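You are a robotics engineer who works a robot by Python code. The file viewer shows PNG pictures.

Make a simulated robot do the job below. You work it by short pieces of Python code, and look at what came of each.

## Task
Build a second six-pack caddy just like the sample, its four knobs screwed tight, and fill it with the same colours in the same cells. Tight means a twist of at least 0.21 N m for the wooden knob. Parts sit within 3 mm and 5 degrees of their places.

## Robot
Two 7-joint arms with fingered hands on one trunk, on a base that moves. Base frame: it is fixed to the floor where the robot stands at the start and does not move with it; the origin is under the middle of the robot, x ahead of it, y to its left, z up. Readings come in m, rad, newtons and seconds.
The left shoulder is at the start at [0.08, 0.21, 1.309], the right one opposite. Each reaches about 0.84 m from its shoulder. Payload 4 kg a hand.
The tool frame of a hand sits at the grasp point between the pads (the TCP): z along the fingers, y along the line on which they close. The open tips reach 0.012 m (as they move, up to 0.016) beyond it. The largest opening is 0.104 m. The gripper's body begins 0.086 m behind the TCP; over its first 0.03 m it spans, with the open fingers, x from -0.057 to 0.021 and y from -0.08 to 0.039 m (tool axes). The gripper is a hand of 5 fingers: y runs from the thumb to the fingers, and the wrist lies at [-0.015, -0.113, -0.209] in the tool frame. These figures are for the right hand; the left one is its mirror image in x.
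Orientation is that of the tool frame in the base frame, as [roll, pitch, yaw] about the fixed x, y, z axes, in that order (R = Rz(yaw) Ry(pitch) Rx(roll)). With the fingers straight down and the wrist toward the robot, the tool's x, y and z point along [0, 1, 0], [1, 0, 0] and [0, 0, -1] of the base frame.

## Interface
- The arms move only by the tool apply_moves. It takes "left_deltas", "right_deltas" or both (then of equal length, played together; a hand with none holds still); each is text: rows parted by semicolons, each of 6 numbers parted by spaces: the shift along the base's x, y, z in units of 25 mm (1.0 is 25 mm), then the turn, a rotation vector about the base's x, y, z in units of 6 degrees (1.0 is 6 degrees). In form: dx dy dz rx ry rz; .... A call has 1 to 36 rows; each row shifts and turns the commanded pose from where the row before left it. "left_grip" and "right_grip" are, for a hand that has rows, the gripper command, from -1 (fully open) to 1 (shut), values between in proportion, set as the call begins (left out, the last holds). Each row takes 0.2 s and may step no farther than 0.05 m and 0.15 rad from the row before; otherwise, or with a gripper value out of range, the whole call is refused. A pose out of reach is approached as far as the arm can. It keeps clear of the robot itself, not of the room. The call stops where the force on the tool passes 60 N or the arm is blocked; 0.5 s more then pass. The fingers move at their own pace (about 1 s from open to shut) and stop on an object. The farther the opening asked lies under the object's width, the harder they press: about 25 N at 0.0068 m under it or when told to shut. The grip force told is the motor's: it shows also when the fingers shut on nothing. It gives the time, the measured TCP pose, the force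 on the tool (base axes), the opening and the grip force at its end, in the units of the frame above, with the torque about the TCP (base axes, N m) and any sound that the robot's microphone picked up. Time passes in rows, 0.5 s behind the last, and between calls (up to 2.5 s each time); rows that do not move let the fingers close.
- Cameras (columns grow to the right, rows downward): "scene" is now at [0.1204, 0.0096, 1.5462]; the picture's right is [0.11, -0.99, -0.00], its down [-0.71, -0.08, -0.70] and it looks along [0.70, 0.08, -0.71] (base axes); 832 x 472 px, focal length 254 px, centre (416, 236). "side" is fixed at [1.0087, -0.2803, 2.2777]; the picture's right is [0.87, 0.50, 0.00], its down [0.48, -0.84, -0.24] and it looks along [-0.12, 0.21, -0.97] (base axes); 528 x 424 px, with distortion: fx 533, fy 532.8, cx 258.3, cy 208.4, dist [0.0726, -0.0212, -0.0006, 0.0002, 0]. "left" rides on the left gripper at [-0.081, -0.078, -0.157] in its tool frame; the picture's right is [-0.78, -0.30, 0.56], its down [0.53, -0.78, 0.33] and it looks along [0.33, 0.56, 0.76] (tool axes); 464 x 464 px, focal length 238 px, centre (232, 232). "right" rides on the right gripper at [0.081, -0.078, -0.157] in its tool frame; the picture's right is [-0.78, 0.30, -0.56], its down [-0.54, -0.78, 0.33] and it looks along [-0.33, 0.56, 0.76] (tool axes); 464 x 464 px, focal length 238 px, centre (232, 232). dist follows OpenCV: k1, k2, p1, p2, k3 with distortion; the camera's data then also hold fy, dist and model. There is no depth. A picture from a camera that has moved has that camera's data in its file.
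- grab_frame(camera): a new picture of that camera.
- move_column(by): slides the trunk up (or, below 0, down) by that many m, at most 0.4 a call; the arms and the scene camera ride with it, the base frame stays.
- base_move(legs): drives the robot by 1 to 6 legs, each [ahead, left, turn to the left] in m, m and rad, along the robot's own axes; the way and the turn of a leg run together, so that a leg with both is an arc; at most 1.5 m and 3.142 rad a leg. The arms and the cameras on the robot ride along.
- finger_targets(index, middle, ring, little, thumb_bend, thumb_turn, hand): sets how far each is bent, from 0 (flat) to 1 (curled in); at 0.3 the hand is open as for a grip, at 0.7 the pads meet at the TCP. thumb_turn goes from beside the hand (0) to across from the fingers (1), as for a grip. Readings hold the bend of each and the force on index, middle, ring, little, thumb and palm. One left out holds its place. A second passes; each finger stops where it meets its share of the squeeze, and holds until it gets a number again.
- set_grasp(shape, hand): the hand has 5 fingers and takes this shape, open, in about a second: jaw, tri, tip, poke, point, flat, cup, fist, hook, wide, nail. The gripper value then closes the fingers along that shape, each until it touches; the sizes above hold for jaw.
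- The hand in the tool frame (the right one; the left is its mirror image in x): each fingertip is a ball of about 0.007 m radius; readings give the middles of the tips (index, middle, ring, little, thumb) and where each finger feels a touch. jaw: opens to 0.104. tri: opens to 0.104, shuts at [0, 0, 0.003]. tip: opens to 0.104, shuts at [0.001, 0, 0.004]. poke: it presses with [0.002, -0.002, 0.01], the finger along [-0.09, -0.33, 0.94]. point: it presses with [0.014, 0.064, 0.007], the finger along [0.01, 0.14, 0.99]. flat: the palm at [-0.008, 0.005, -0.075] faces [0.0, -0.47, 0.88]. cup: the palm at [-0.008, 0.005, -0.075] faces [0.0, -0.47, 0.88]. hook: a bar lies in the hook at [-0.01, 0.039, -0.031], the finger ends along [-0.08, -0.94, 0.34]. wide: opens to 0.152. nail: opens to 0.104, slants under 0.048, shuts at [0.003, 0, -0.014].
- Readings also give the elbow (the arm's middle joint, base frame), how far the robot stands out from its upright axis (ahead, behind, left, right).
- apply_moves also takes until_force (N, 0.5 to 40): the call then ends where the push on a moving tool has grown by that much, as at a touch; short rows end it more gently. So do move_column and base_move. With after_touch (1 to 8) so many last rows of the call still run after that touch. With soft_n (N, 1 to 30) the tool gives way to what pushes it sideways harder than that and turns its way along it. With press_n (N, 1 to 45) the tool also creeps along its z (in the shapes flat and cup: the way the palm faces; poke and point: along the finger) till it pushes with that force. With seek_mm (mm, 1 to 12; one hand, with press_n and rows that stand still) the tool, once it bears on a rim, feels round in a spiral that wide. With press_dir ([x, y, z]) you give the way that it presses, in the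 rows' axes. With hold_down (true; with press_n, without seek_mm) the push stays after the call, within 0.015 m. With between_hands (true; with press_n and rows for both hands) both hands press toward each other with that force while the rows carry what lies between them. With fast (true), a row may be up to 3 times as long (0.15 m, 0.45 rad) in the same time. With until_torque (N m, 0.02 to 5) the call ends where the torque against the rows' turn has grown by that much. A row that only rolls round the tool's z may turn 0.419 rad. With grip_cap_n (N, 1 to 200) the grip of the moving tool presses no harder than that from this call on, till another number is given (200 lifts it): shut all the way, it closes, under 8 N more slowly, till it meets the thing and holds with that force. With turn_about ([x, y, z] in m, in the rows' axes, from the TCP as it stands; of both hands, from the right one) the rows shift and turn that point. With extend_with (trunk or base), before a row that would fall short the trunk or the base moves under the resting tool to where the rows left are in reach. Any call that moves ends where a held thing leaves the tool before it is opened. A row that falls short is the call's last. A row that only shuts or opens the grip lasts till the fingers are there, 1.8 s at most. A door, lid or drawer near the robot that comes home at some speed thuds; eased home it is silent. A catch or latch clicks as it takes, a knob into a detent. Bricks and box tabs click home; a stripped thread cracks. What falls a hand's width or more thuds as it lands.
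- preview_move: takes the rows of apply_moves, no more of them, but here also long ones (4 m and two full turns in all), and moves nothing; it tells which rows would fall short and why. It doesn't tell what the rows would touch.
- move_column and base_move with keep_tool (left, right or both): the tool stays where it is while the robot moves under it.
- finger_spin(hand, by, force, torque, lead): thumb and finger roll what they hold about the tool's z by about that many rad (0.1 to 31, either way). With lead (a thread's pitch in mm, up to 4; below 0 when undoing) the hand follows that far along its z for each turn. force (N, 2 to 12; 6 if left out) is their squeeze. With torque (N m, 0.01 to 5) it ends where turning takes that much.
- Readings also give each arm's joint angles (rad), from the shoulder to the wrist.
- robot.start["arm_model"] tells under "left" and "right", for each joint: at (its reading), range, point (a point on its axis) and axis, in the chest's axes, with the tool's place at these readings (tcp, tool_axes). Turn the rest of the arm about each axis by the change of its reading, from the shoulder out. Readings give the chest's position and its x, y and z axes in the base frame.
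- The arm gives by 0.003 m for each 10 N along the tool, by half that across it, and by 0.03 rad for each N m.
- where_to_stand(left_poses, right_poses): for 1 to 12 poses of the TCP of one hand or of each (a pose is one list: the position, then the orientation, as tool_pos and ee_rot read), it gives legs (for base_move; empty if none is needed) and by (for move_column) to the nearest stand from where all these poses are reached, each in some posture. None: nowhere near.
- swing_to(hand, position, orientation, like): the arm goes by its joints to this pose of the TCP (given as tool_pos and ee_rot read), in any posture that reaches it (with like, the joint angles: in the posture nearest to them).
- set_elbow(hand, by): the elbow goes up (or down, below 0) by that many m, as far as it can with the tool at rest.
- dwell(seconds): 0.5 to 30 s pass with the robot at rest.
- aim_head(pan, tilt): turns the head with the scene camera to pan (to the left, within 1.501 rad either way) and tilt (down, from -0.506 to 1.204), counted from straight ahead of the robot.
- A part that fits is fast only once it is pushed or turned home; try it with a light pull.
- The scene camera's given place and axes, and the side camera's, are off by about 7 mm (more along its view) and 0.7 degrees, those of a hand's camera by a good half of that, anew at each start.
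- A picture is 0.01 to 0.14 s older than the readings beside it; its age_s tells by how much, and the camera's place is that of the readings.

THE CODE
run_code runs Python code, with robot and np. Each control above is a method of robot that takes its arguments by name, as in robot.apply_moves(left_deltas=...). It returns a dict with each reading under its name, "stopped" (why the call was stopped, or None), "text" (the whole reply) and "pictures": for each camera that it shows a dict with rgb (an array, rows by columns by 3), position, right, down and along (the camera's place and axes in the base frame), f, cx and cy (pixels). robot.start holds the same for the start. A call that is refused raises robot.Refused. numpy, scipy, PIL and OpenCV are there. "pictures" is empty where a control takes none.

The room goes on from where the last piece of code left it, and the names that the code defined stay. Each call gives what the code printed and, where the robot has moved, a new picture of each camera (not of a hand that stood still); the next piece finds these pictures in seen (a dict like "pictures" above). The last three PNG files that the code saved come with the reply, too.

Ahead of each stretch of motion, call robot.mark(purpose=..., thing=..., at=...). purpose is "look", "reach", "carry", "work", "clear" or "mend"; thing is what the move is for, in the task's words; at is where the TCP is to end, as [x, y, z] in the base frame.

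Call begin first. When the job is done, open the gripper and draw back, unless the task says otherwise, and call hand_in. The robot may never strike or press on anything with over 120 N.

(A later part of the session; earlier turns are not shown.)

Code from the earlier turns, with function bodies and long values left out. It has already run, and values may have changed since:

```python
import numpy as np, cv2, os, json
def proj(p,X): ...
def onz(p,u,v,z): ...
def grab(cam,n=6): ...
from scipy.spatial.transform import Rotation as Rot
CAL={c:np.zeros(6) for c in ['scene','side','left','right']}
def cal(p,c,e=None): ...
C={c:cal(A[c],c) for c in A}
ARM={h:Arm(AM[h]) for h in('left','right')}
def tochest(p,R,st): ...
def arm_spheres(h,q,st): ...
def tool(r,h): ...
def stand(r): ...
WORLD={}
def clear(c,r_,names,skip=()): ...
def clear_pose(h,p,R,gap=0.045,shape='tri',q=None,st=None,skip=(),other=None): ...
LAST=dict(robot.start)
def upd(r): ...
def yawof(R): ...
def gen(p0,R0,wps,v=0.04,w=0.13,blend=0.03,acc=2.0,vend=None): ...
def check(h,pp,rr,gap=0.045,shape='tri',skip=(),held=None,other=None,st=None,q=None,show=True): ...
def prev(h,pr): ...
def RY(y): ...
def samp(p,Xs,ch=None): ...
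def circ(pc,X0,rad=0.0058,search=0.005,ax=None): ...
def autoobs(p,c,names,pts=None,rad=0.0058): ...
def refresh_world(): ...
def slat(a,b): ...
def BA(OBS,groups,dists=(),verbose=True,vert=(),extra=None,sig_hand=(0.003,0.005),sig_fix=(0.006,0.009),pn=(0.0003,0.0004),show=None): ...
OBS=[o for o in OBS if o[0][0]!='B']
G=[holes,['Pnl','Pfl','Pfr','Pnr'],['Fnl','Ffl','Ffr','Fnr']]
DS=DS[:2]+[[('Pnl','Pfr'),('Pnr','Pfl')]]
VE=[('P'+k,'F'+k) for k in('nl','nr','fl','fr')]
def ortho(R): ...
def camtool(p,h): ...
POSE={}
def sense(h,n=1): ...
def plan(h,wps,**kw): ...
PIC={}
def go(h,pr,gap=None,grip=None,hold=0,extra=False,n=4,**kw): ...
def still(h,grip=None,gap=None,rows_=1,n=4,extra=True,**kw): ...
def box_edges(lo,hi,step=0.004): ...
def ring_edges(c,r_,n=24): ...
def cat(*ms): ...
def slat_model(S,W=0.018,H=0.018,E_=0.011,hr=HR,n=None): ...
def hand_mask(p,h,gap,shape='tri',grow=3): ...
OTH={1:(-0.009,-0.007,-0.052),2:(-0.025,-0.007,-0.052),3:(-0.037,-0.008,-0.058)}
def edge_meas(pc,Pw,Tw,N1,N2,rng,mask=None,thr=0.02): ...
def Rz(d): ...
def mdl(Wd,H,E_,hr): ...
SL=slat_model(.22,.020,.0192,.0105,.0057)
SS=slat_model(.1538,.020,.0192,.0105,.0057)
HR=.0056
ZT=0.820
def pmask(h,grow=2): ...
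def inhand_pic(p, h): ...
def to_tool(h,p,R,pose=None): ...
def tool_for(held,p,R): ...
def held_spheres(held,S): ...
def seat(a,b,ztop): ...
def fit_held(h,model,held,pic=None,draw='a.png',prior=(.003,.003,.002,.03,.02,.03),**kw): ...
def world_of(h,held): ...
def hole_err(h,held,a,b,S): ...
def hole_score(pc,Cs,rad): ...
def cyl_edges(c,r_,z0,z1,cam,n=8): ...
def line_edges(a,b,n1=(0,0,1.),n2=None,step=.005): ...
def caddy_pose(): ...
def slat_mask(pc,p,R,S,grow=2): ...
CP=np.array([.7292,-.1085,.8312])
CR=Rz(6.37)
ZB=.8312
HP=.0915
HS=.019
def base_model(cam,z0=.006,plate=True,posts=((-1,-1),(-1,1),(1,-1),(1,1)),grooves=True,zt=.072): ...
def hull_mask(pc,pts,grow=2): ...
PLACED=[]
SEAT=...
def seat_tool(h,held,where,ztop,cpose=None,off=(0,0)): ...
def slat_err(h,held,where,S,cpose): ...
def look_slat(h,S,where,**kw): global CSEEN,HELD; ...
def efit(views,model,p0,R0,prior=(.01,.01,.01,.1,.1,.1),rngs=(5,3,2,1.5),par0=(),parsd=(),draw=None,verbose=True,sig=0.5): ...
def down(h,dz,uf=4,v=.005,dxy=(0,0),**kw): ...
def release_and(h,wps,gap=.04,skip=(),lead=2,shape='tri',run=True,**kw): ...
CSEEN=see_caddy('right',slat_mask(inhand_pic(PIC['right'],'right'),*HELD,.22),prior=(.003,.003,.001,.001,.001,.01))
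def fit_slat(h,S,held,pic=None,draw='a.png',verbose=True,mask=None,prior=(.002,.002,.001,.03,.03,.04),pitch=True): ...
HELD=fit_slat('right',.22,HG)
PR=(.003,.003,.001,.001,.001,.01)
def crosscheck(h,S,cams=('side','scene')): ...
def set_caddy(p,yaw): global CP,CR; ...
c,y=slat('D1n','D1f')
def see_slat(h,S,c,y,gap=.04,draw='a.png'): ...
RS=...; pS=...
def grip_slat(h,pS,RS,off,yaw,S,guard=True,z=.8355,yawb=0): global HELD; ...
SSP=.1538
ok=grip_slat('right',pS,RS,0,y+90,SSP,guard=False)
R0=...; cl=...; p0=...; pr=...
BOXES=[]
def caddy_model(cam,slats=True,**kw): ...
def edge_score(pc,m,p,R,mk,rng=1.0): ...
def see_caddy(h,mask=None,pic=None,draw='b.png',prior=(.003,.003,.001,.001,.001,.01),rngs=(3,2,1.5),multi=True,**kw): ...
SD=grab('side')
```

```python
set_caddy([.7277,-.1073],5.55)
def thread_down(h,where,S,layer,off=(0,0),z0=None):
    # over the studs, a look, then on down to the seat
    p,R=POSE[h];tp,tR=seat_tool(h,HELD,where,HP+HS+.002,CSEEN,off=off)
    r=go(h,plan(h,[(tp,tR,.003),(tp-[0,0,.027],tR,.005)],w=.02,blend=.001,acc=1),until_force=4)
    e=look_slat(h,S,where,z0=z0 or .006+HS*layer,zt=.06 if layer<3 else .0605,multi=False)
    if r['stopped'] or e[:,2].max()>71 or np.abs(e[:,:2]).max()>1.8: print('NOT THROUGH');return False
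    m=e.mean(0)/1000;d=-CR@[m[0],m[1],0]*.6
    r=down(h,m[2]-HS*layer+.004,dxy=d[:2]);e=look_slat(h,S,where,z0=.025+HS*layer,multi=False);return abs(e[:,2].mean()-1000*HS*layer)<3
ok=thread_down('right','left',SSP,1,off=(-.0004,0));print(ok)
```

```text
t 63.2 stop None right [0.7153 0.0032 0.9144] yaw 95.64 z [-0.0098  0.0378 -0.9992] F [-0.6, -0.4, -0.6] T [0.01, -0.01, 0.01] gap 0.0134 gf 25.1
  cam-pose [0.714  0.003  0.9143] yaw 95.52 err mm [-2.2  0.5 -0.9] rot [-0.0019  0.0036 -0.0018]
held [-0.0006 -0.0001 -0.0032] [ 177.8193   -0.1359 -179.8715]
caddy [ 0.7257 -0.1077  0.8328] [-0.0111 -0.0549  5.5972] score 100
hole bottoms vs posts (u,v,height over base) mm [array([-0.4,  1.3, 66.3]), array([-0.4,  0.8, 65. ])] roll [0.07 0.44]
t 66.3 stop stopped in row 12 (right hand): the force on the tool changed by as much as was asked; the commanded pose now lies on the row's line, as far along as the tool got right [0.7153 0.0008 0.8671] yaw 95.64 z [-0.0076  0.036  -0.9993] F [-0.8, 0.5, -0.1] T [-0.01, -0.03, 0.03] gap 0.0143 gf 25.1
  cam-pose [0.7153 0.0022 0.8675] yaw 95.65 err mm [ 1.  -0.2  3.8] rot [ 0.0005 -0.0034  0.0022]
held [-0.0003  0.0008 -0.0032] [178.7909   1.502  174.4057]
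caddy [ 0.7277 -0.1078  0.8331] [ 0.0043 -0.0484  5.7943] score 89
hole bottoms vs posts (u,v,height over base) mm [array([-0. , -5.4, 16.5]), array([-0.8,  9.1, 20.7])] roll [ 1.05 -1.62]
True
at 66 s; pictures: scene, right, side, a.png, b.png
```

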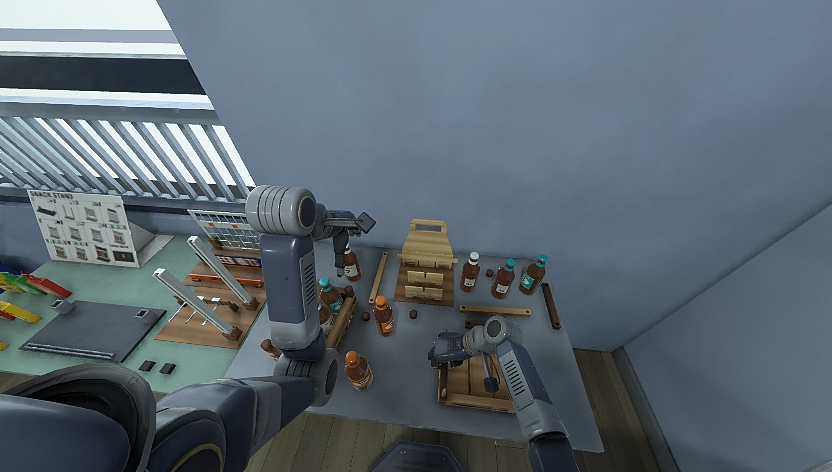

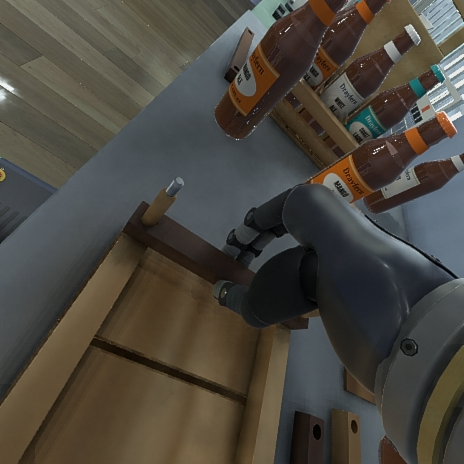

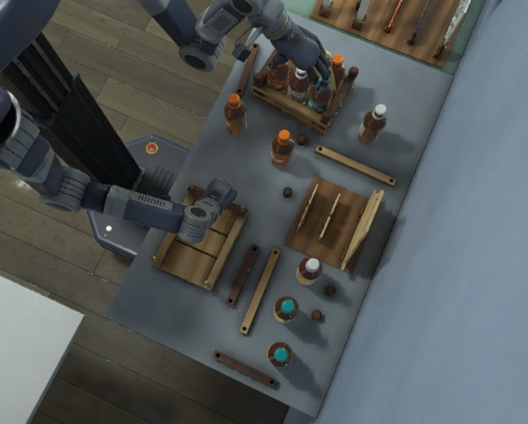

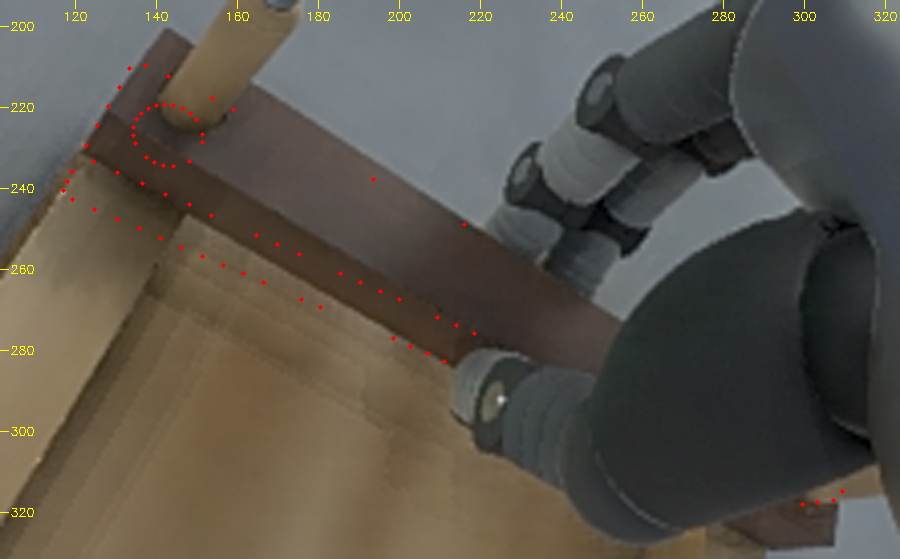

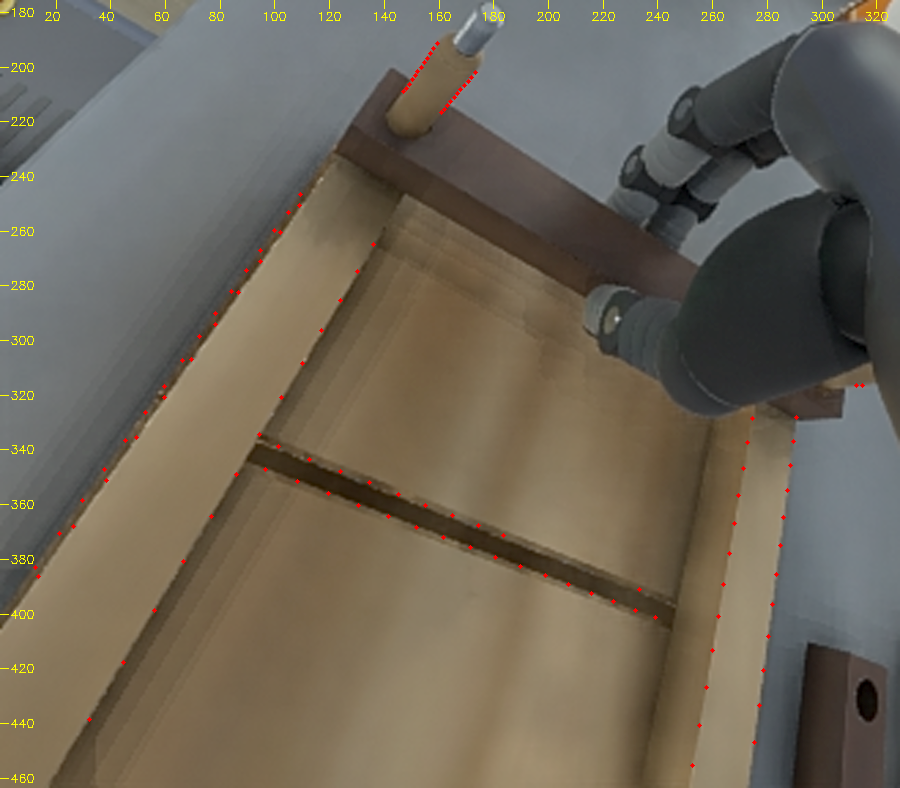

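```python
PLACED.append((SSP,SEAT['left'][0]+[0,0,2*HS],SEAT['left'][1]))
set_caddy([.7274,-.1075],5.65)
c3,y3=slat('D3n','D3f');d3=Rz(y3)[:,0];print(c3,y3)
for o in(0,-.01,-.02,-.03): print(o,clear_pose('right',[*(c3+o*d3)[:2],.8355],RY(y3+90),.04,other=OTH)[:2])
c2,y2=slat('L2r','L2l');d2=Rz(y2)[:,0];print(c2,y2)
for o in(0,.01,.02,.03,.04): print(o,[clear_pose('right',[*(c2+o*d2)[:2],.8355],RY(y2-90),g_,other=OTH)[:2] for g_ in(.032,)])
c4,y4=slat('L4n','L4f');d4=Rz(y4)[:,0];print(c4,y4)
for o in(0,-.01,-.02,-.03): print(o,clear_pose('right',[*(c4+o*d4)[:2],.8355],RY(y4+90),.04,other=OTH)[:3])
def simq(h,st,q,pts):
    out=[]
    for (pa,ya),(pb,yb) in zip(pts[:-1],pts[1:]):
        pp,rr=gen(pa,RY(ya),[(pb,RY(yb))],v=.02,w=.1);emax=0;mg=9;cl=(9,)
        for i in range(len(pp)):
            R=rr[i].as_matrix();q,e,ps=ARM[h].ik(*tochest(pp[i],R,st),q,None,n=25);emax=max(emax,e);mg=min(mg,np.minimum(q-ARM[h].rng[:,0],ARM[h].rng[:,1]-q).min())
            c_,r_,n_=arm_spheres(h,q,st);cl=min(cl,clear(c_,r_,n_)[0])
        print('  ->',np.round(pb,2),yb,'err %.3f marg %.2f'%(emax,mg),np.round(q,2),cl)
    return q
def carried(h,st_new,p=None):
    # where the resting hand ends up when the base goes to st_new
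    st=stand(LAST);pc,Rc=tochest(*(p or tool(LAST,h)),st);Rn=Rot.from_euler('z',st_new[2]).as_matrix();return Rn@pc+[st_new[0],st_new[1],st_new[3]],Rn@Rc
for st in([.46,-.07,.5,1.40],[.45,-.06,.35,1.36]):
    print(st);q=np.array([.3,.2,-.3,1.3,.6,-1.3,-1.3])
    simq('right',st,q,[([.85,-.25,1.0],80),([.995,-.345,.90],95),([.995,-.345,.8355],95),([.99,-.35,.93],95),([.739,-.217,.96],95.6),([.739,-.217,.867],95.6),([.76,-.21,.96],80),([.94,-.13,.92],7.6),([.94,-.13,.8355],7.6),([.92,-.13,.96],7.6),([.80,-.08,.95],5.6),([.80,-.08,.886],5.6)])
    p,R=carried('left',st);print('left',p,clear_pose('left',p,R,.104,'jaw',LAST['left_joint angles'],st)[:2])
```

```text
[ 1.0055 -0.345   0.8397] 4.97078865213743
0 [(0.009, 'T2', 'f3'), (0.098, 'T1', 'f1')]
-0.01 [(0.014, 'T2', 'f3'), (0.1, 'T1', 'f1')]
-0.02 [(0.021, 'T2', 'f3'), (0.102, 'T1', 'f1')]
-0.03 [(0.028, 'T2', 'f3'), (0.106, 'T1', 'f1')]
[ 0.9398 -0.1499  0.8397] 97.4297122490035
0 [[(0.002, 'T1', 'f1'), (0.056, 'Pfr', 'j7')]]
0.01 [[(0.006, 'T1', 'f1'), (0.053, 'W1', 'f0')]]
0.02 [[(0.012, 'T1', 'f3'), (0.046, 'W1', 'f0')]]
0.03 [[(0.014, 'T1', 'f3'), (0.039, 'W1', 'f0')]]
0.04 [[(0.017, 'T1', 'f3'), (0.032, 'W1', 'f0')]]
[0.9976 0.2929 0.8398] 4.293698381415922
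0 [(0.016, 'W2', 'f0'), (0.022, 'panel2', 'j7'), (0.026, 'panel', 'j7')]
-0.01 [(0.016, 'W2', 'f1'), (0.031, 'panel2', 'j7'), (0.035, 'panel', 'j7')]
-0.02 [(0.016, 'W2', 'f1'), (0.041, 'panel2', 'j7'), (0.045, 'panel', 'j7')]
-0.03 [(0.017, 'W2', 'f1'), (0.049, 'O2', 'cam'), (0.051, 'panel2', 'j7')]
[0.46, -0.07, 0.5, 1.4]
  -> [ 1.   -0.34  0.9 ] 95 err 0.044 marg 0.02 [ 1.05  0.63 -0.    0.75  0.52 -1.77 -2.2 ] (0.12, 'Pnr', 'elbow')
  -> [ 1.   -0.34  0.84] 95 err 0.000 marg 0.24 [ 1.05  0.72 -0.01  0.39  0.51 -1.53 -2.34] (0.131, 'T2', 'wrist')
  -> [ 0.99 -0.35  0.93] 95 err 0.000 marg 0.13 [ 1.06  0.61  0.    0.87  0.52 -1.87 -2.16] (0.131, 'T2', 'wrist')
  -> [ 0.74 -0.22  0.96] 95.6 err 0.062 marg 0.02 [ 0.76 -0.37  0.3   2.    0.67 -1.99 -2.06] (0.12, 'Pnr', 'elbow')
  -> [ 0.74 -0.22  0.87] 95.6 err 0.002 marg 0.02 [ 0.72 -0.37  0.29  1.69  0.63 -1.72 -2.21] (0.138, 'Pnr', 'fore')
  -> [ 0.76 -0.21  0.96] 80 err 0.000 marg 0.17 [ 0.82 -0.41  0.26  2.02  0.72 -1.84 -1.85] (0.138, 'Pnr', 'fore')
  -> [ 0.94 -0.13  0.92] 7.6 err 0.000 marg 0.17 [ 1.11 -0.33 -0.65  1.8  -0.11 -0.89 -0.14] (0.164, 'Pfr', 'wrist')
  -> [ 0.94 -0.13  0.84] 7.6 err 0.000 marg 0.75 [ 1.12 -0.29 -0.62  1.49 -0.08 -0.62 -0.16] (0.082, 'Pfr', 'wrist')
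  -> [ 0.92 -0.13  0.96] 7.6 err 0.000 marg 0.60 [ 1.09 -0.41 -0.64  1.97 -0.14 -1.   -0.17] (0.082, 'Pfr', 'wrist')
  -> [ 0.8  -0.08  0.95] 5.6 err 0.000 marg 0.20 [ 0.98 -0.95 -0.57  2.07 -0.43 -0.6  -0.09] (0.193, 'Pnr', 'fore')
  -> [ 0.8  -0.08  0.89] 5.6 err 0.000 marg 0.20 [ 0.98 -0.85 -0.5   1.84 -0.38 -0.45 -0.06] (0.154, 'Pnl', 'wrist')
left [0.7719 0.3342 1.2031] [(0.093, 'O1', 'elbow'), (0.119, 'samplepan', 'f2')]
[0.45, -0.06, 0.35, 1.36]
  -> [ 1.   -0.34  0.9 ] 95 err 0.068 marg 0.02 [ 1.03  0.74 -0.48  0.75  0.9  -1.73 -2.01] (0.085, 'Pnr', 'elbow')
  -> [ 1.   -0.34  0.84] 95 err 0.000 marg 0.28 [ 0.96  0.79 -0.47  0.45  0.91 -1.54 -2.17] (0.131, 'T2', 'wrist')
  -> [ 0.99 -0.35  0.93] 95 err 0.000 marg 0.19 [ 1.06  0.74 -0.47  0.86  0.9  -1.81 -1.95] (0.131, 'T2', 'wrist')
  -> [ 0.74 -0.22  0.96] 95.6 err 0.121 marg 0.02 [ 0.69 -0.23  0.15  2.06  0.67 -1.99 -1.89] (0.098, 'Pnr', 'elbow')
  -> [ 0.74 -0.22  0.87] 95.6 err 0.051 marg 0.02 [ 0.26 -0.33  0.43  1.78  0.73 -1.75 -1.97] (0.126, 'Pnr', 'fore')
  -> [ 0.76 -0.21  0.96] 80 err 0.000 marg 0.13 [ 0.34 -0.31  0.42  2.09  0.79 -1.88 -1.58] (0.126, 'Pnr', 'fore')
  -> [ 0.94 -0.13  0.92] 7.6 err 0.000 marg 0.13 [ 0.3  -0.1  -0.22  1.82 -0.11 -1.08  0.15] (0.121, 'Pnr', 'fore')
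  -> [ 0.94 -0.13  0.84] 7.6 err 0.000 marg 0.75 [ 0.31 -0.12 -0.22  1.55 -0.14 -0.8   0.18] (0.086, 'Pfr', 'wrist')
  -> [ 0.92 -0.13  0.96] 7.6 err 0.000 marg 0.59 [ 0.29 -0.12 -0.24  1.98 -0.13 -1.22  0.16] (0.086, 'Pfr', 'wrist')
  -> [ 0.8  -0.08  0.95] 5.6 err 0.000 marg 0.43 [ 0.16 -0.49 -0.49  2.13 -0.55 -1.13  0.56] (0.127, 'Pnr', 'elbow')
  -> [ 0.8  -0.08  0.89] 5.6 err 0.000 marg 0.43 [ 0.16 -0.51 -0.43  1.93 -0.57 -0.91  0.63] (0.148, 'Pnl', 'wrist')
left [0.8187 0.293  1.1631] [(0.044, 'O1', 'elbow'), (0.115, 'samplepan', 'f2')]
at 66 s; pictures: none, as the robot has not moved
```

```python
def leg_to(st1,st0=None):
    st0=st0 or stand(LAST);th=st1[2]-st0[2]
    # chest is 4.5 mm ahead of the base axis; a leg is an arc
    b=lambda s:np.array([s[0]-.0045*np.cos(s[2]),s[1]-.0045*np.sin(s[2])])
    d=Rot.from_euler('z',-st0[2]).apply([*(b(st1)-b(st0)),0])[:2]
    if abs(th)>1e-6:
        A_=np.array([[np.sin(th),-(1-np.cos(th))],[1-np.cos(th),np.sin(th)]])/th;d=np.linalg.solve(A_,d)
    return [float(d[0]),float(d[1]),float(th)]
def sweep(leg,hands,n=10,st0=None,skip=()):
    st0=st0 or stand(LAST);worst={}
    for t in np.linspace(0,1,n+1):
        th=leg[2]*t;A_=np.array([[np.sin(th),-(1-np.cos(th))],[1-np.cos(th),np.sin(th)]])/th if abs(th)>1e-6 else np.eye(2)
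        d=Rot.from_euler('z',st0[2]).apply([*(A_@np.array(leg[:2])*t),0]);st=[st0[0]+d[0],st0[1]+d[1],st0[2]+th,st0[3]];Rn=Rot.from_euler('z',st[2]).as_matrix()
        for h,(p,R,q,gap,shape,held) in hands.items():
            pc,Rc=tochest(p,R,st0);pw=Rn@pc+[st[0],st[1],st[3]];Rw=Rn@Rc
            cl=clear_pose(h,pw,Rw,gap,shape,q,st,skip,OTH)
            if held is not None: cl+=clear(held[0]@Rw.T+pw,held[1],['held']*len(held[1]),skip)
            k=min(cl);worst[h]=min(worst.get(h,(9,)),k+(round(t,1),))
    print('sweep',worst,'ends',np.round(st,3))
def pre_pose(st1,p,R):
    pc,Rc=tochest(p,R,st1);st=stand(LAST);Rn=Rot.from_euler('z',st[2]).as_matrix();return Rn@pc+[st[0],st[1],st[3]],Rn@Rc
def hstate(h,gap=None,held=None): return (*tool(LAST,h),np.array(LAST[h+'_joint angles']),LAST[h+'_finger_gap'] if gap is None else gap,LAST[h+'_shape'],held)
STA=stand(LAST);STB=[.485,-.07,.5,STA[3]];leg=leg_to(STB);print(leg)
pe,Re=pre_pose(STB,np.array([.94,-.365,.93]),RY(93));print(pe,yawof(Re));p0,R0=POSE['right']
pr,cl=release_and('right',[(p0+[0,0,.085],RY(93)),([.71,-.15,.975],RY(80)),([.70,-.33,.96],RY(72)),(pe,Re)],blend=.03)
_,qe=check('right',*pr,show=False);prev('right',pr)
sweep(leg,dict(right=(pe,Re,qe,.04,'tri',None),left=hstate('left')))
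simq('right',STB,qe,[([.94,-.365,.93],93),([.995,-.346,.88],95),([.995,-.346,.8355],95)])
```

```text
[0.11226662195942494, -0.11361610007606532, 0.3991273320503601]
[ 0.6502 -0.4455  0.93  ] 70.13168838519776
rows 16 ikerr 0.006 marg 0.02 q_end [ 0.98  0.43  0.36  1.1   0.3  -1.98 -2.34] [(0.034, 'Pfl', 'f3', 1), (0.05, 'Pnr', 'f0', 10), (0.062, 'Pnl', 'th', 1), (0.091, 'Pfr', 'f1', 9)]
every row is in reach
sweep {'right': (0.081, 'T2', 'f3', np.float64(1.0)), 'left': (0.1, 'O1', 'elbow', np.float64(1.0))} ends [ 0.486 -0.072  0.5    1.418]
  -> [ 1.   -0.35  0.88] 95 err 0.000 marg 0.02 [ 0.94  0.58  0.33  0.71  0.27 -1.73 -2.35] (0.149, 'T2', 'wrist')
  -> [ 1.   -0.35  0.84] 95 err 0.000 marg 0.28 [ 0.99  0.65  0.32  0.45  0.25 -1.55 -2.42] (0.132, 'T2', 'wrist')
at 66 s; pictures: scene, side
```

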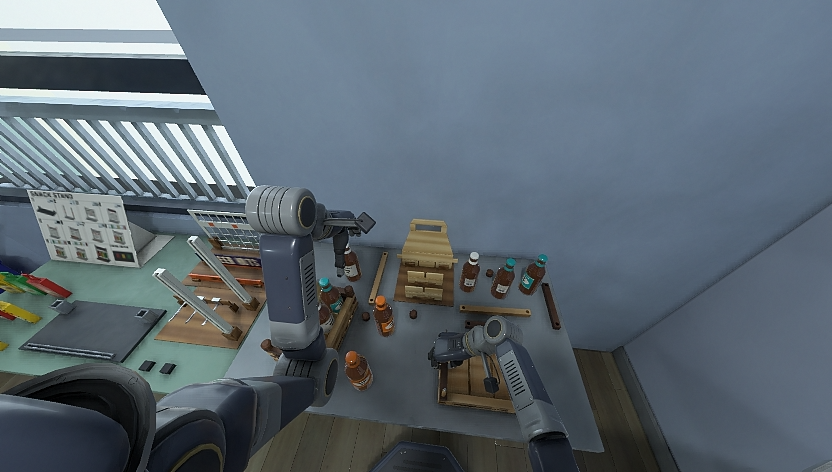

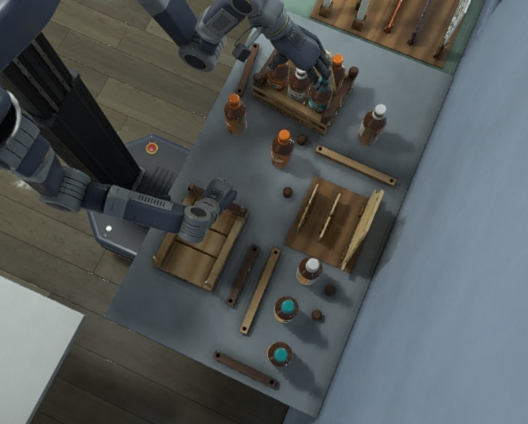

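```python
pe,Re=pre_pose(STB,np.array([.93,-.335,.935]),RY(82));print(pe,yawof(Re));p0,R0=POSE['right']
pr,cl=release_and('right',[(p0+[0,0,.085],RY(93)),([.71,-.15,.975],RY(78)),([.68,-.32,.96],RY(64)),(pe,Re)],blend=.03)
_,qe=check('right',*pr,show=False);sweep(leg,dict(right=(pe,Re,qe,.04,'tri',None),left=hstate('left')))
print([onz(C['side'],87,315,z) for z in(.70,.75,.8)],[onz(C['scene'],640,317,z) for z in(.70,.75,.8)])
robot.mark(purpose='reach',thing='far right dark slat',at=[float(c3[0]),float(c3[1]),0.836])
r=go('right',pr,gap=.04,extra=True)
def drive(leg,**kw):
    r=upd(robot.base_move(legs=[leg],**kw));POSE.clear();print('drive',r['stopped'],r['robot x, y, heading'],np.round(stand(r),3),'t',r['t']);return r
if not r['stopped']: r=drive(leg);PIC['right']=sense('right',4);print(POSE['right'][0],yawof(POSE['right'][1]))
```

```text
[ 0.6526 -0.414   0.935 ] 59.131688385197776
rows 15 ikerr 0.000 marg 0.06 q_end [ 0.84  0.29  0.48  1.3   0.4  -1.94 -2.13] [(0.034, 'Pfl', 'f3', 1), (0.042, 'Pnr', 'f0', 10), (0.062, 'Pnl', 'th', 1), (0.098, 'Pfr', 'f1', 9)]
sweep {'right': (0.073, 'T2', 'f3', np.float64(1.0)), 'left': (0.1, 'O1', 'elbow', np.float64(1.0))} ends [ 0.486 -0.072  0.5    1.418]
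[array([ 0.5367, -0.4495,  0.7   ]), array([ 0.5515, -0.4441,  0.75  ]), array([ 0.5664, -0.4387,  0.8   ])] [array([ 0.6244, -0.7294,  0.7   ]), array([ 0.5945, -0.6855,  0.75  ]), array([ 0.5646, -0.6416,  0.8   ])]
t 71.0 stop None right [ 0.6527 -0.4154  0.9345] yaw 59.02 z [-0.0007  0.0105 -0.9999] F [0.5, -0.5, 0.5] T [-0.03, 0.03, 0.01] gap 0.0404 gf 0.0
  q [0.845, 0.3, 0.487, 1.295, 0.398, -1.955, -2.135] elbow [0.5024, -0.2405, 1.1255] chest [0.3453, 0.0004, 1.417] ff [0.0, 0.0, 0.0, 0.0, 0.0, 0.1] tips [[0.0085, 0.0273, 0.0039], [-0.009, 0.0274, 0.0046], [-0.0249, -0.0067, -0.0553], [-0.0357, -0.0086, -0.0619], [0.0002, -0.0286, 0.0025]]
  cam-pose [ 0.652  -0.4161  0.9352] yaw 58.99 err mm [-0.6 -2.1  0.2] rot [ 0.0114  0.0013 -0.0024]
drive None [0.4809, -0.0707, 0.504] [ 0.485 -0.071  0.504  1.418] t 73.2
[ 0.9324 -0.3344  0.9343] 82.12070607572046
at 73 s; pictures: scene, right, left, side
```

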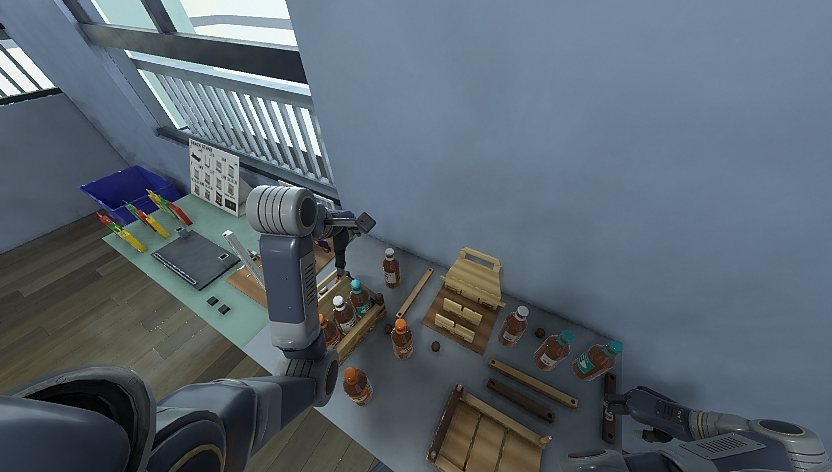

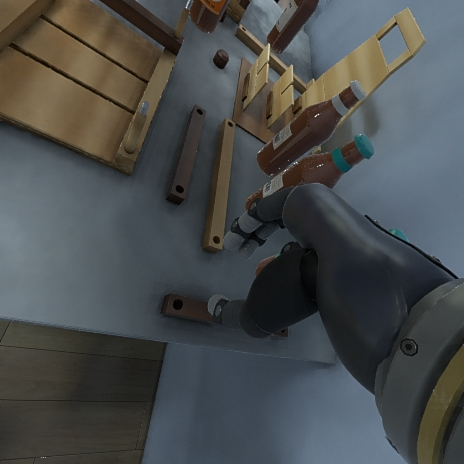

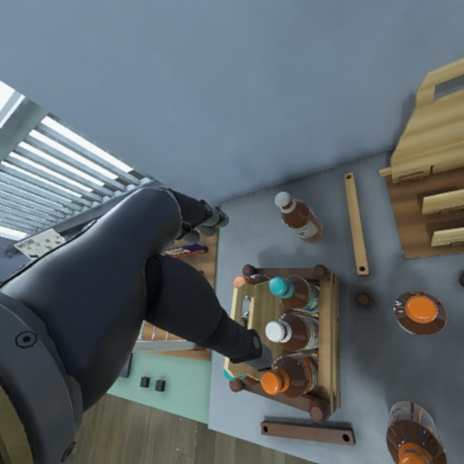

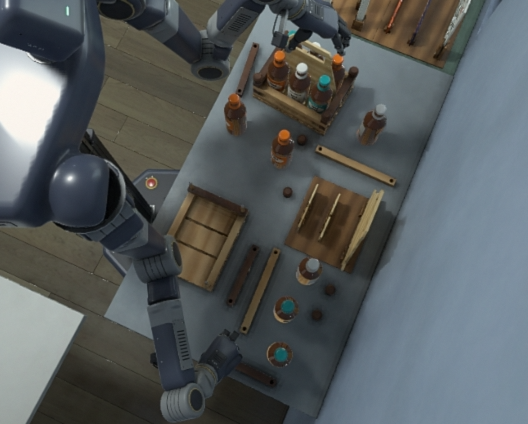

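```python
LP1=grab('left');ao=autoobs(LP1,'left',['D4l','D4r','L4n','L4f'],rad=HR);print(ao)
for a in ao: OBS.append((a[0],'left',LP1,a[1],a[2],0.25))
RP2=PIC['right'];ao=autoobs(RP2,'right',['D3n','D2l','D2r','L2l','L2r','L4n'],rad=HR);print(ao)
for a in ao:
    if a[5]>.7: OBS.append((a[0],'right',RP2,a[1],a[2],0.25))
E,X,r_=BA(OBS,G,DS,vert=VE,pn=(.0008,.001),show='DL'); CAL.update(E)
c3,y3=slat('D3n','D3f');g=c3-.008*d3
pr=plan('right',[([g[0]-.005,g[1]-.004,.895],RY(y3+90)),([g[0],g[1],.872],RY(y3+90))],blend=.02,v=.03);cl,_=check('right',*pr,gap=.036,other=OTH);prev('right',pr)
if cl>.006:
    r=go('right',pr,gap=.036,extra=True);pS,RS=see_slat('right',SSP,c3,y3,gap=.036)
```

```text
[('D4l', 265.09158656067785, 428.7752665086962, -0.4, -0.2, 0.9), ('D4r', 345.4997768145577, 437.4927138148437, -0.6, -0.4, 0.94), ('L4n', 361.83910544831673, 268.39171502610816, -0.7, -0.1, 0.9), ('L4f', 348.40282287316813, 176.69752665055955, -0.6, -0.1, 0.73)]
[('D3n', 177.3935141325972, 304.07567645818386, 0.1, 0.7, 0.89), ('D2l', 199.28908324849712, 111.38516259723838, 0.2, 0.6, 0.91), ('D2r', 179.2587865523293, 188.80955858473683, 0.3, 0.8, 0.93), ('L2l', 229.80076992777998, 123.84772426415522, -0.1, 0.3, 0.87), ('L2r', 216.1111865467024, 239.45024381344848, 0.2, 0.7, 0.89), ('L4n', 243.31185887004355, 28.633475291664695, 0.0, 0.1, 0.77)]
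scene [-0.0026  0.0086  0.0006 -0.0002  0.0016  0.0064] sd [0.0021 0.0025 0.002  0.0021 0.0022 0.0017]
side [-0.0017 -0.003  -0.0054  0.0049  0.0012 -0.0048] sd [0.0043 0.0039 0.0027 0.0027 0.003  0.002 ]
left [-0.0005  0.0001  0.0014  0.0019  0.0039 -0.0053] sd [0.0015 0.0013 0.0017 0.0017 0.0018 0.0015]
right [-0.0005  0.0014 -0.0025 -0.0069 -0.0019 -0.0006] sd [0.0014 0.001  0.0016 0.0012 0.0012 0.0013]
D1f [0.7606 0.1125 0.8393] sd [0.0007 0.0007 0.0022] maxres 0.2
D1n [0.6087 0.0883 0.8394] sd [0.0008 0.0008 0.0022] maxres 0.2
D2l [ 0.8709 -0.062   0.8393] sd [0.0006 0.0006 0.0022] maxres 0.2
D2r [ 0.8862 -0.215   0.8393] sd [0.0006 0.0006 0.0022] maxres 0.3
D3f [ 1.0825 -0.3382  0.8394] sd [0.0008 0.0009 0.0022] maxres 0.2
D3n [ 0.9293 -0.3516  0.8393] sd [0.0007 0.0007 0.0022] maxres 0.1
D4l [0.5605 0.4756 0.8393] sd [0.0013 0.0012 0.0022] maxres 0.1
D4r [0.5943 0.3256 0.8393] sd [0.001  0.001  0.0022] maxres 0.1
L1f [0.8871 0.0695 0.8393] sd [0.0007 0.0007 0.0022] maxres 0.1
L1n [0.6682 0.0477 0.8393] sd [0.0007 0.0007 0.0022] maxres 0.1
L2l [ 0.9257 -0.0407  0.8393] sd [0.0007 0.0006 0.0022] maxres 0.3
L2r [ 0.9544 -0.2588  0.8393] sd [0.0007 0.0007 0.0022] maxres 0.5
L3f [ 0.8778 -0.3303  0.8393] sd [0.0007 0.0007 0.0022] maxres 0.1
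L3n [ 0.6591 -0.354   0.8394] sd [0.0007 0.0007 0.0022] maxres 0.2
L4f [1.1073 0.3017 0.8393] sd [0.001  0.001  0.0022] maxres 0.2
L4n [0.8879 0.2851 0.8394] sd [0.0009 0.0009 0.0022] maxres 0.2
rms 0.18231027133607516 picdev [0.0008 0.0006 0.0007 0.0003 0.0006 0.0004]
rows 6 ikerr 0.000 marg 0.07 q_end [ 0.93  0.6   0.38  0.66  0.23 -1.7  -2.37] [(0.014, 'T2', 'f3', 6), (0.1, 'T1', 'f1', 6), (0.139, 'Pfr', 'f0', 1), (0.156, 'Pnr', 'elbow', 1)]
every row is in reach
t 74.7 stop None right [ 0.9975 -0.3452  0.8721] yaw 95.13 z [ 0.0021 -0.0014 -1.    ] F [-0.1, -0.4, -0.2] T [-0.01, 0.0, 0.0] gap 0.0369 gf 0.0
  q [0.932, 0.592, 0.368, 0.684, 0.243, -1.712, -2.375] elbow [0.796, -0.2743, 1.1613] chest [0.4853, -0.0711, 1.417] ff [0.1, 0.1, 0.1, 0.1, 0.0, 0.0] tips [[0.0074, 0.0256, 0.004], [-0.0093, 0.0249, 0.0039], [-0.0249, -0.0067, -0.0553], [-0.0371, -0.0074, -0.0624], [0.0005, -0.0255, 0.0027]]
  cam-pose [ 0.997  -0.3457  0.8716] yaw 95.15 err mm [-0.9 -0.1 -0.4] rot [-0.0027  0.0001  0.0028]
fit n 115 med 0.19 d [ 0.0005 -0.0003 -0.0008 -0.0002  0.     -0.0013] sd [0.0001 0.0002 0.0005 0.001  0.001  0.0016]
[ 1.0063 -0.3452  0.8385] [ 1.0059 -0.3449  0.8393] [-0.0111  0.0011  4.923 ]
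at 75 s; pictures: scene, right, side, a.png
```

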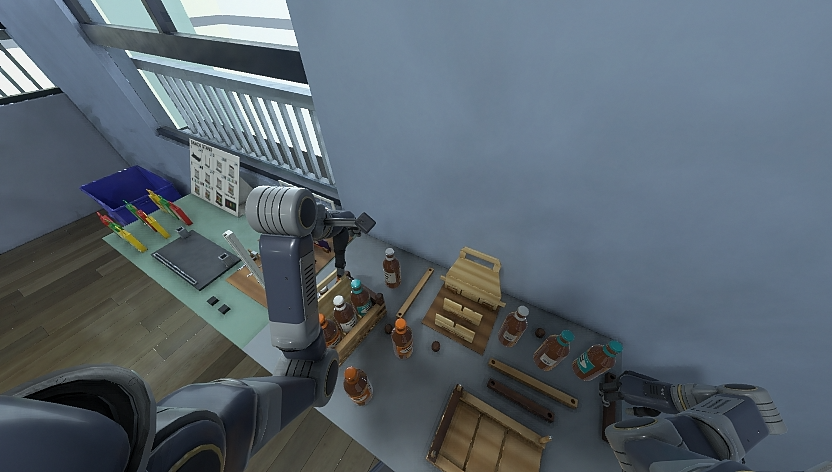

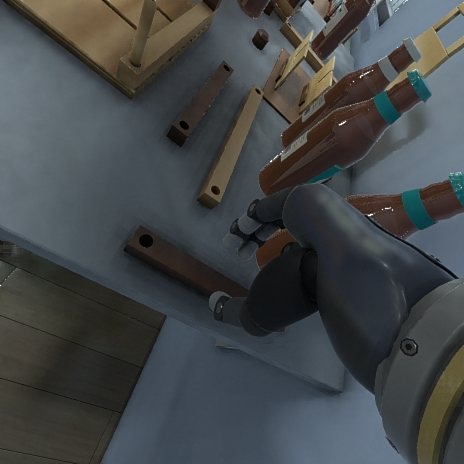

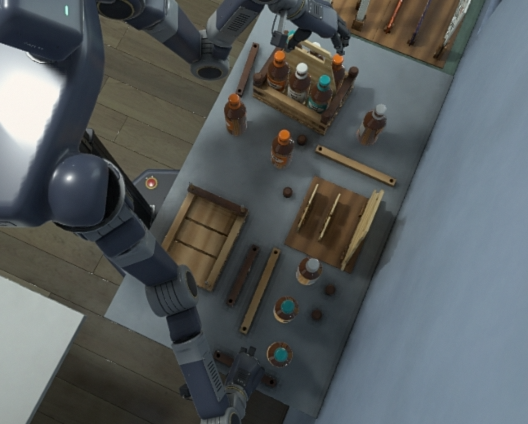

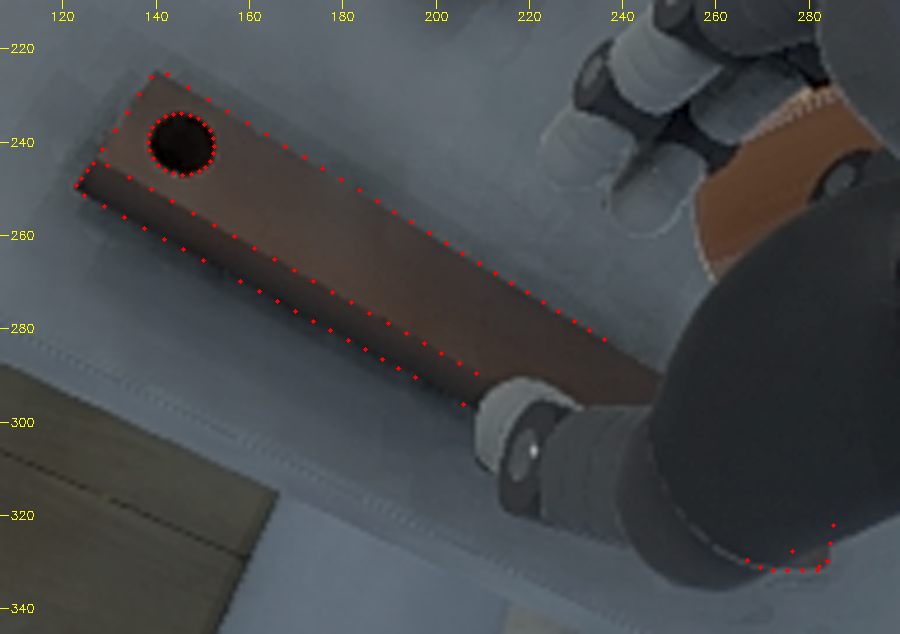

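```python
ok=grip_slat('right',pS,RS,-.005,y3+90,SSP,guard=True)
tp,tR=seat_tool('right',HELD,'right',HP+HS+.007);print(tp,yawof(tR));p0,R0=POSE['right']
pr=plan('right',[(p0+[-.008,-.005,.06],R0,.025),([.88,-.31,.955],RY(90)),(tp+[0,0,.018],tR),(tp,tR,.012)],blend=.025,v=.035,w=.10,acc=2.5)
cl,_=check('right',*pr,gap=.015,held=held_spheres(HELD,SSP),other=OTH);prev('right',pr)
```

```text
t 77.5 stop None right [ 1.0003 -0.3455  0.8344] yaw 95.13 z [ 0.0023 -0.0034 -1.    ] F [0.0, 0.2, -0.1] T [0.01, 0.01, 0.04] gap 0.0369 gf 0.0
  cam-pose [ 0.9995 -0.3437  0.8366] yaw 95.10 err mm [-1.9  2.   1.1] rot [-0.0007 -0.001   0.0019]
t 79.0 stop None right [ 1.0003 -0.3455  0.8344] yaw 95.13 z [ 0.0023 -0.0034 -1.    ] F [0.1, -0.3, 0.5] T [0.01, 0.01, -0.02] gap 0.0171 gf 24.8
  q [0.979, 0.661, 0.354, 0.44, 0.22, -1.548, -2.428] elbow [0.8062, -0.2885, 1.1708] chest [0.4854, -0.0712, 1.417] ff [4.7, 6.8, 0.0, 0.0, 11.8, 0.0] tips [[0.0086, 0.013, 0.0025], [-0.0098, 0.0135, 0.004], [-0.0247, -0.007, -0.0571], [-0.0358, -0.008, -0.0625], [0.0014, -0.0169, 0.0025]]
  cam-pose [ 0.9995 -0.3437  0.8365] yaw 95.10
fit n 129 med 0.15 d [-0.0008  0.0005  0.0022 -0.0197 -0.0003  0.0281] sd [0.0001 0.0001 0.0002 0.0064 0.001  0.0011]
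held [-0.0058 -0.0021 -0.0041] [ 178.9034   -0.0544 -177.4905]
[ 0.7322 -0.2157  0.9446] 98.15998070314399
rows 15 ikerr 0.052 marg 0.02 q_end [ 0.69 -0.49  0.36  1.93  0.7  -1.88 -2.18] [(0.004, 'Pfr', 'held', 15), (0.004, 'Pnr', 'held', 15), (0.012, 'T2', 'f3', 1), (0.103, 'T1', 'f1', 1)]
right hand would fall short: row 10, 11, 12, 13 (row 10: joint 1, 3 at its end (1 is at the shoulder); short by 0.013 m and 0.0 rad; another posture of the arm reaches the last pose; with extend_with the robot looks for a place from which the rows are in reach)
at 79 s; pictures: scene, right, side, a.png
```

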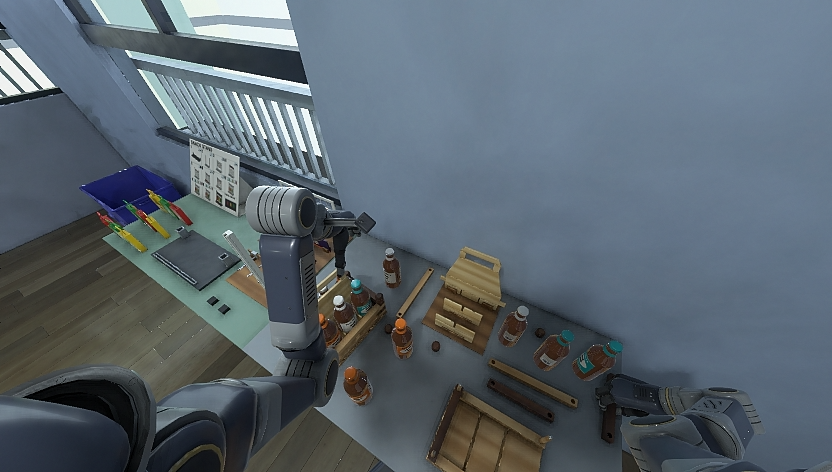

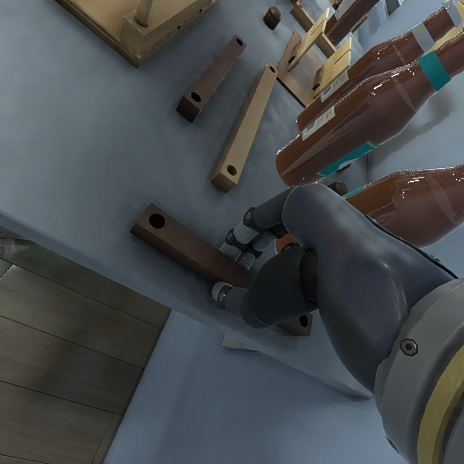

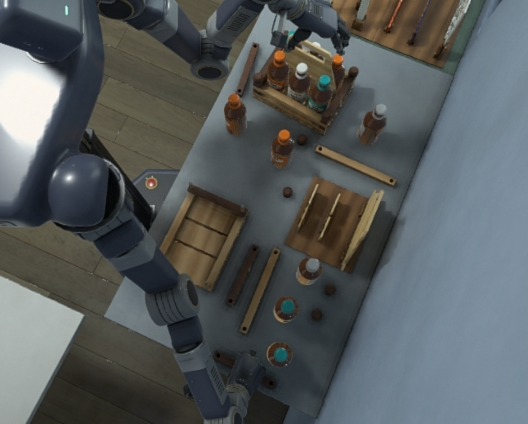

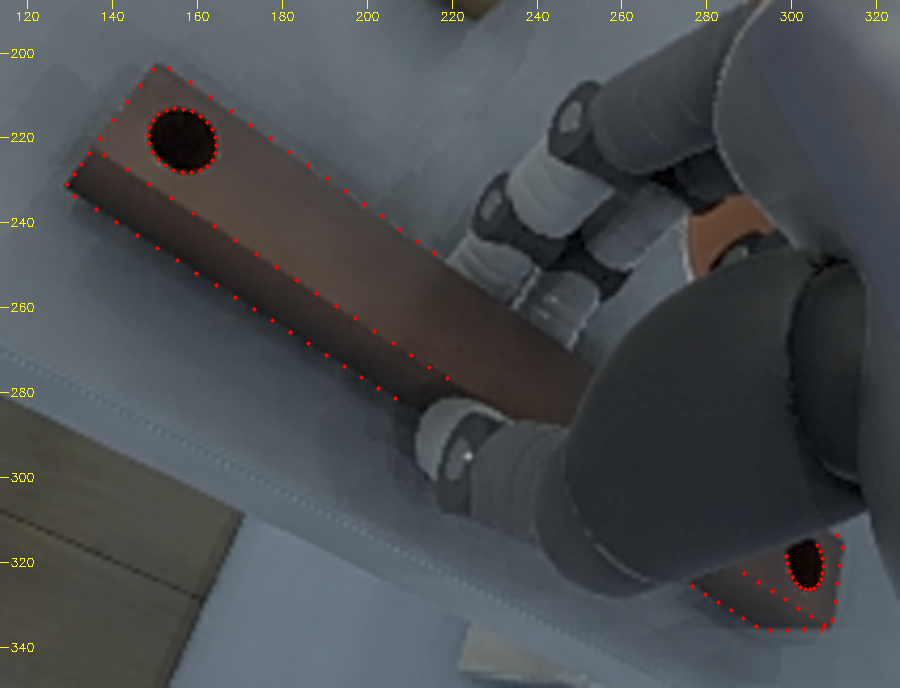

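```python
def swivel(h,p,R,st,q):
    out=[];pc,Rc=tochest(p,R,st)
    for sgn in(-1,1):
        qq=ARM[h].ik(pc,Rc,q)[0]
        for k in range(8):
            t,Rt,ps,ax=ARM[h].fk(qq);J=np.concatenate([np.cross(ax,t-ps).T,ax.T]);n=np.linalg.svd(J)[2][-1]
            if k==0: n0=n*np.sign(n[2])*sgn
            n=n*np.sign(n@n0);n0=n;qq,e,ps=ARM[h].ik(pc,Rc,qq+.25*n)
            el=Rot.from_euler('z',st[2]).apply(ps[3])+[st[0],st[1],st[3]];out.append((sgn*(k+1),np.round(qq,2),round(e,3),np.round(el,2)))
    for o in sorted(out,key=lambda o:o[0]): print(o)
for st in([.345,0,.1,1.418],):
    swivel('right',tp+[0,0,.015],tR,st,np.array([.74,.29,-.35,1.47,.74,-1.9,-1.8]))
pl=np.array([.95,-.335,.925]);pr=plan('right',[(p0+[-.008,-.005,.05],R0,.025),(pl,RY(90))],blend=.025,v=.035,w=.10,acc=2.5)
cl,qe=check('right',*pr,gap=.015,held=held_spheres(HELD,SSP),other=OTH)
for STA2 in([.345,0,.1,1.418],[.33,.03,.2,1.418]):
    leg=leg_to(STA2);sweep(leg,dict(right=(pl,RY(90),qe,.015,'tri',held_spheres(HELD,SSP)),left=hstate('left')))
    pn_,Rn_=carried('right',STA2,(pl,RY(90)));print(pn_,yawof(Rn_))
    simq('right',STA2,qe,[(pn_,yawof(Rn_)),([.71,-.30,.958],85),(tp+[0,0,.015],yawof(tR)),(tp-[0,0,.08],yawof(tR))])
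```

```text
(-8, array([ 1.41,  0.8 , -1.7 ,  1.42,  1.49, -1.36, -1.61]), np.float64(0.0), array([ 0.48, -0.42,  1.21]))
(-7, array([ 1.43,  0.68, -1.57,  1.42,  1.35, -1.47, -1.63]), np.float64(0.0), array([ 0.47, -0.39,  1.18]))
(-6, array([ 1.41,  0.57, -1.43,  1.42,  1.22, -1.58, -1.66]), np.float64(0.0), array([ 0.46, -0.36,  1.16]))
(-5, array([ 1.37,  0.47, -1.28,  1.42,  1.1 , -1.67, -1.7 ]), np.float64(0.0), array([ 0.46, -0.33,  1.15]))
(-4, array([ 1.29,  0.39, -1.11,  1.42,  1.  , -1.75, -1.75]), np.float64(0.0), array([ 0.47, -0.31,  1.14]))
(-3, array([ 1.18,  0.33, -0.92,  1.42,  0.91, -1.81, -1.79]), np.float64(0.0), array([ 0.47, -0.28,  1.13]))
(-2, array([ 1.06,  0.28, -0.74,  1.42,  0.83, -1.85, -1.83]), np.float64(0.0), array([ 0.47, -0.27,  1.13]))
(-1, array([ 0.92,  0.26, -0.55,  1.42,  0.77, -1.88, -1.86]), np.float64(0.0), array([ 0.48, -0.25,  1.12]))
(1, array([ 0.62,  0.23, -0.17,  1.42,  0.66, -1.93, -1.92]), np.float64(0.0), array([ 0.48, -0.23,  1.12]))
(2, array([ 0.47,  0.23,  0.02,  1.42,  0.61, -1.95, -1.95]), np.float64(0.0), array([ 0.49, -0.22,  1.12]))
(3, array([ 0.32,  0.23,  0.21,  1.42,  0.56, -1.97, -1.98]), np.float64(0.0), array([ 0.49, -0.21,  1.12]))
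(4, array([ 0.18,  0.24,  0.38,  1.42,  0.5 , -1.99, -2.01]), np.float64(0.002), array([ 0.5 , -0.2 ,  1.12]))
(5, array([ 0.08,  0.25,  0.51,  1.42,  0.46, -1.99, -2.04]), np.float64(0.008), array([ 0.5 , -0.19,  1.12]))
(6, array([ 0.01,  0.26,  0.6 ,  1.42,  0.43, -1.99, -2.06]), np.float64(0.013), array([ 0.5 , -0.18,  1.12]))
(7, array([-0.04,  0.27,  0.66,  1.42,  0.4 , -1.99, -2.08]), np.float64(0.017), array([ 0.51, -0.18,  1.13]))
(8, array([-0.07,  0.28,  0.71,  1.42,  0.38, -1.99, -2.09]), np.float64(0.019), array([ 0.51, -0.18,  1.13]))
rows 7 ikerr 0.000 marg 0.07 q_end [ 0.86  0.38  0.43  1.16  0.34 -1.94 -2.24] [(0.011, 'T2', 'f3', 1), (0.103, 'T1', 'f1', 1), (0.123, 'Pfr', 'held', 7), (0.129, 'wall', 'held', 1)]
sweep {'right': (0.038, 'T2', 'held', np.float64(0.0)), 'left': (0.1, 'O1', 'elbow', np.float64(0.0))} ends [0.344 0.002 0.1   1.417]
[ 0.6685 -0.4252  0.926 ] 66.84749398715437
  -> [ 0.71 -0.3   0.96] 85 err 0.007 marg 0.02 [ 0.58  0.23  0.23  1.43  0.51 -1.99 -2.04] (0.192, 'Pnr', 'elbow')
  -> [ 0.73 -0.22  0.96] 98.15998070314399 err 0.006 marg 0.02 [ 0.41  0.22  0.08  1.44  0.58 -1.96 -1.95] (0.186, 'Pnr', 'fore')
  -> [ 0.73 -0.22  0.86] 98.15998070314399 err 0.000 marg 0.05 [ 0.42  0.22  0.07  1.12  0.53 -1.69 -2.13] (0.137, 'Pnr', 'fore')
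sweep {'right': (0.038, 'T2', 'held', np.float64(0.0)), 'left': (0.1, 'O1', 'elbow', np.float64(0.0))} ends [0.33  0.031 0.2   1.417]
[ 0.6943 -0.3608  0.926 ] 72.5770719384626
  -> [ 0.71 -0.3   0.96] 85 err 0.025 marg 0.02 [ 0.84  0.31  0.16  1.33  0.49 -1.99 -2.13] (0.187, 'Pnr', 'elbow')
  -> [ 0.73 -0.22  0.96] 98.15998070314399 err 0.021 marg 0.02 [ 0.82  0.27 -0.17  1.39  0.62 -1.98 -2.01] (0.185, 'Pnr', 'fore')
  -> [ 0.73 -0.22  0.86] 98.15998070314399 err 0.000 marg 0.03 [ 0.82  0.27 -0.19  1.07  0.58 -1.71 -2.19] (0.136, 'Pnr', 'fore')
at 79 s; pictures: none, as the robot has not moved
```

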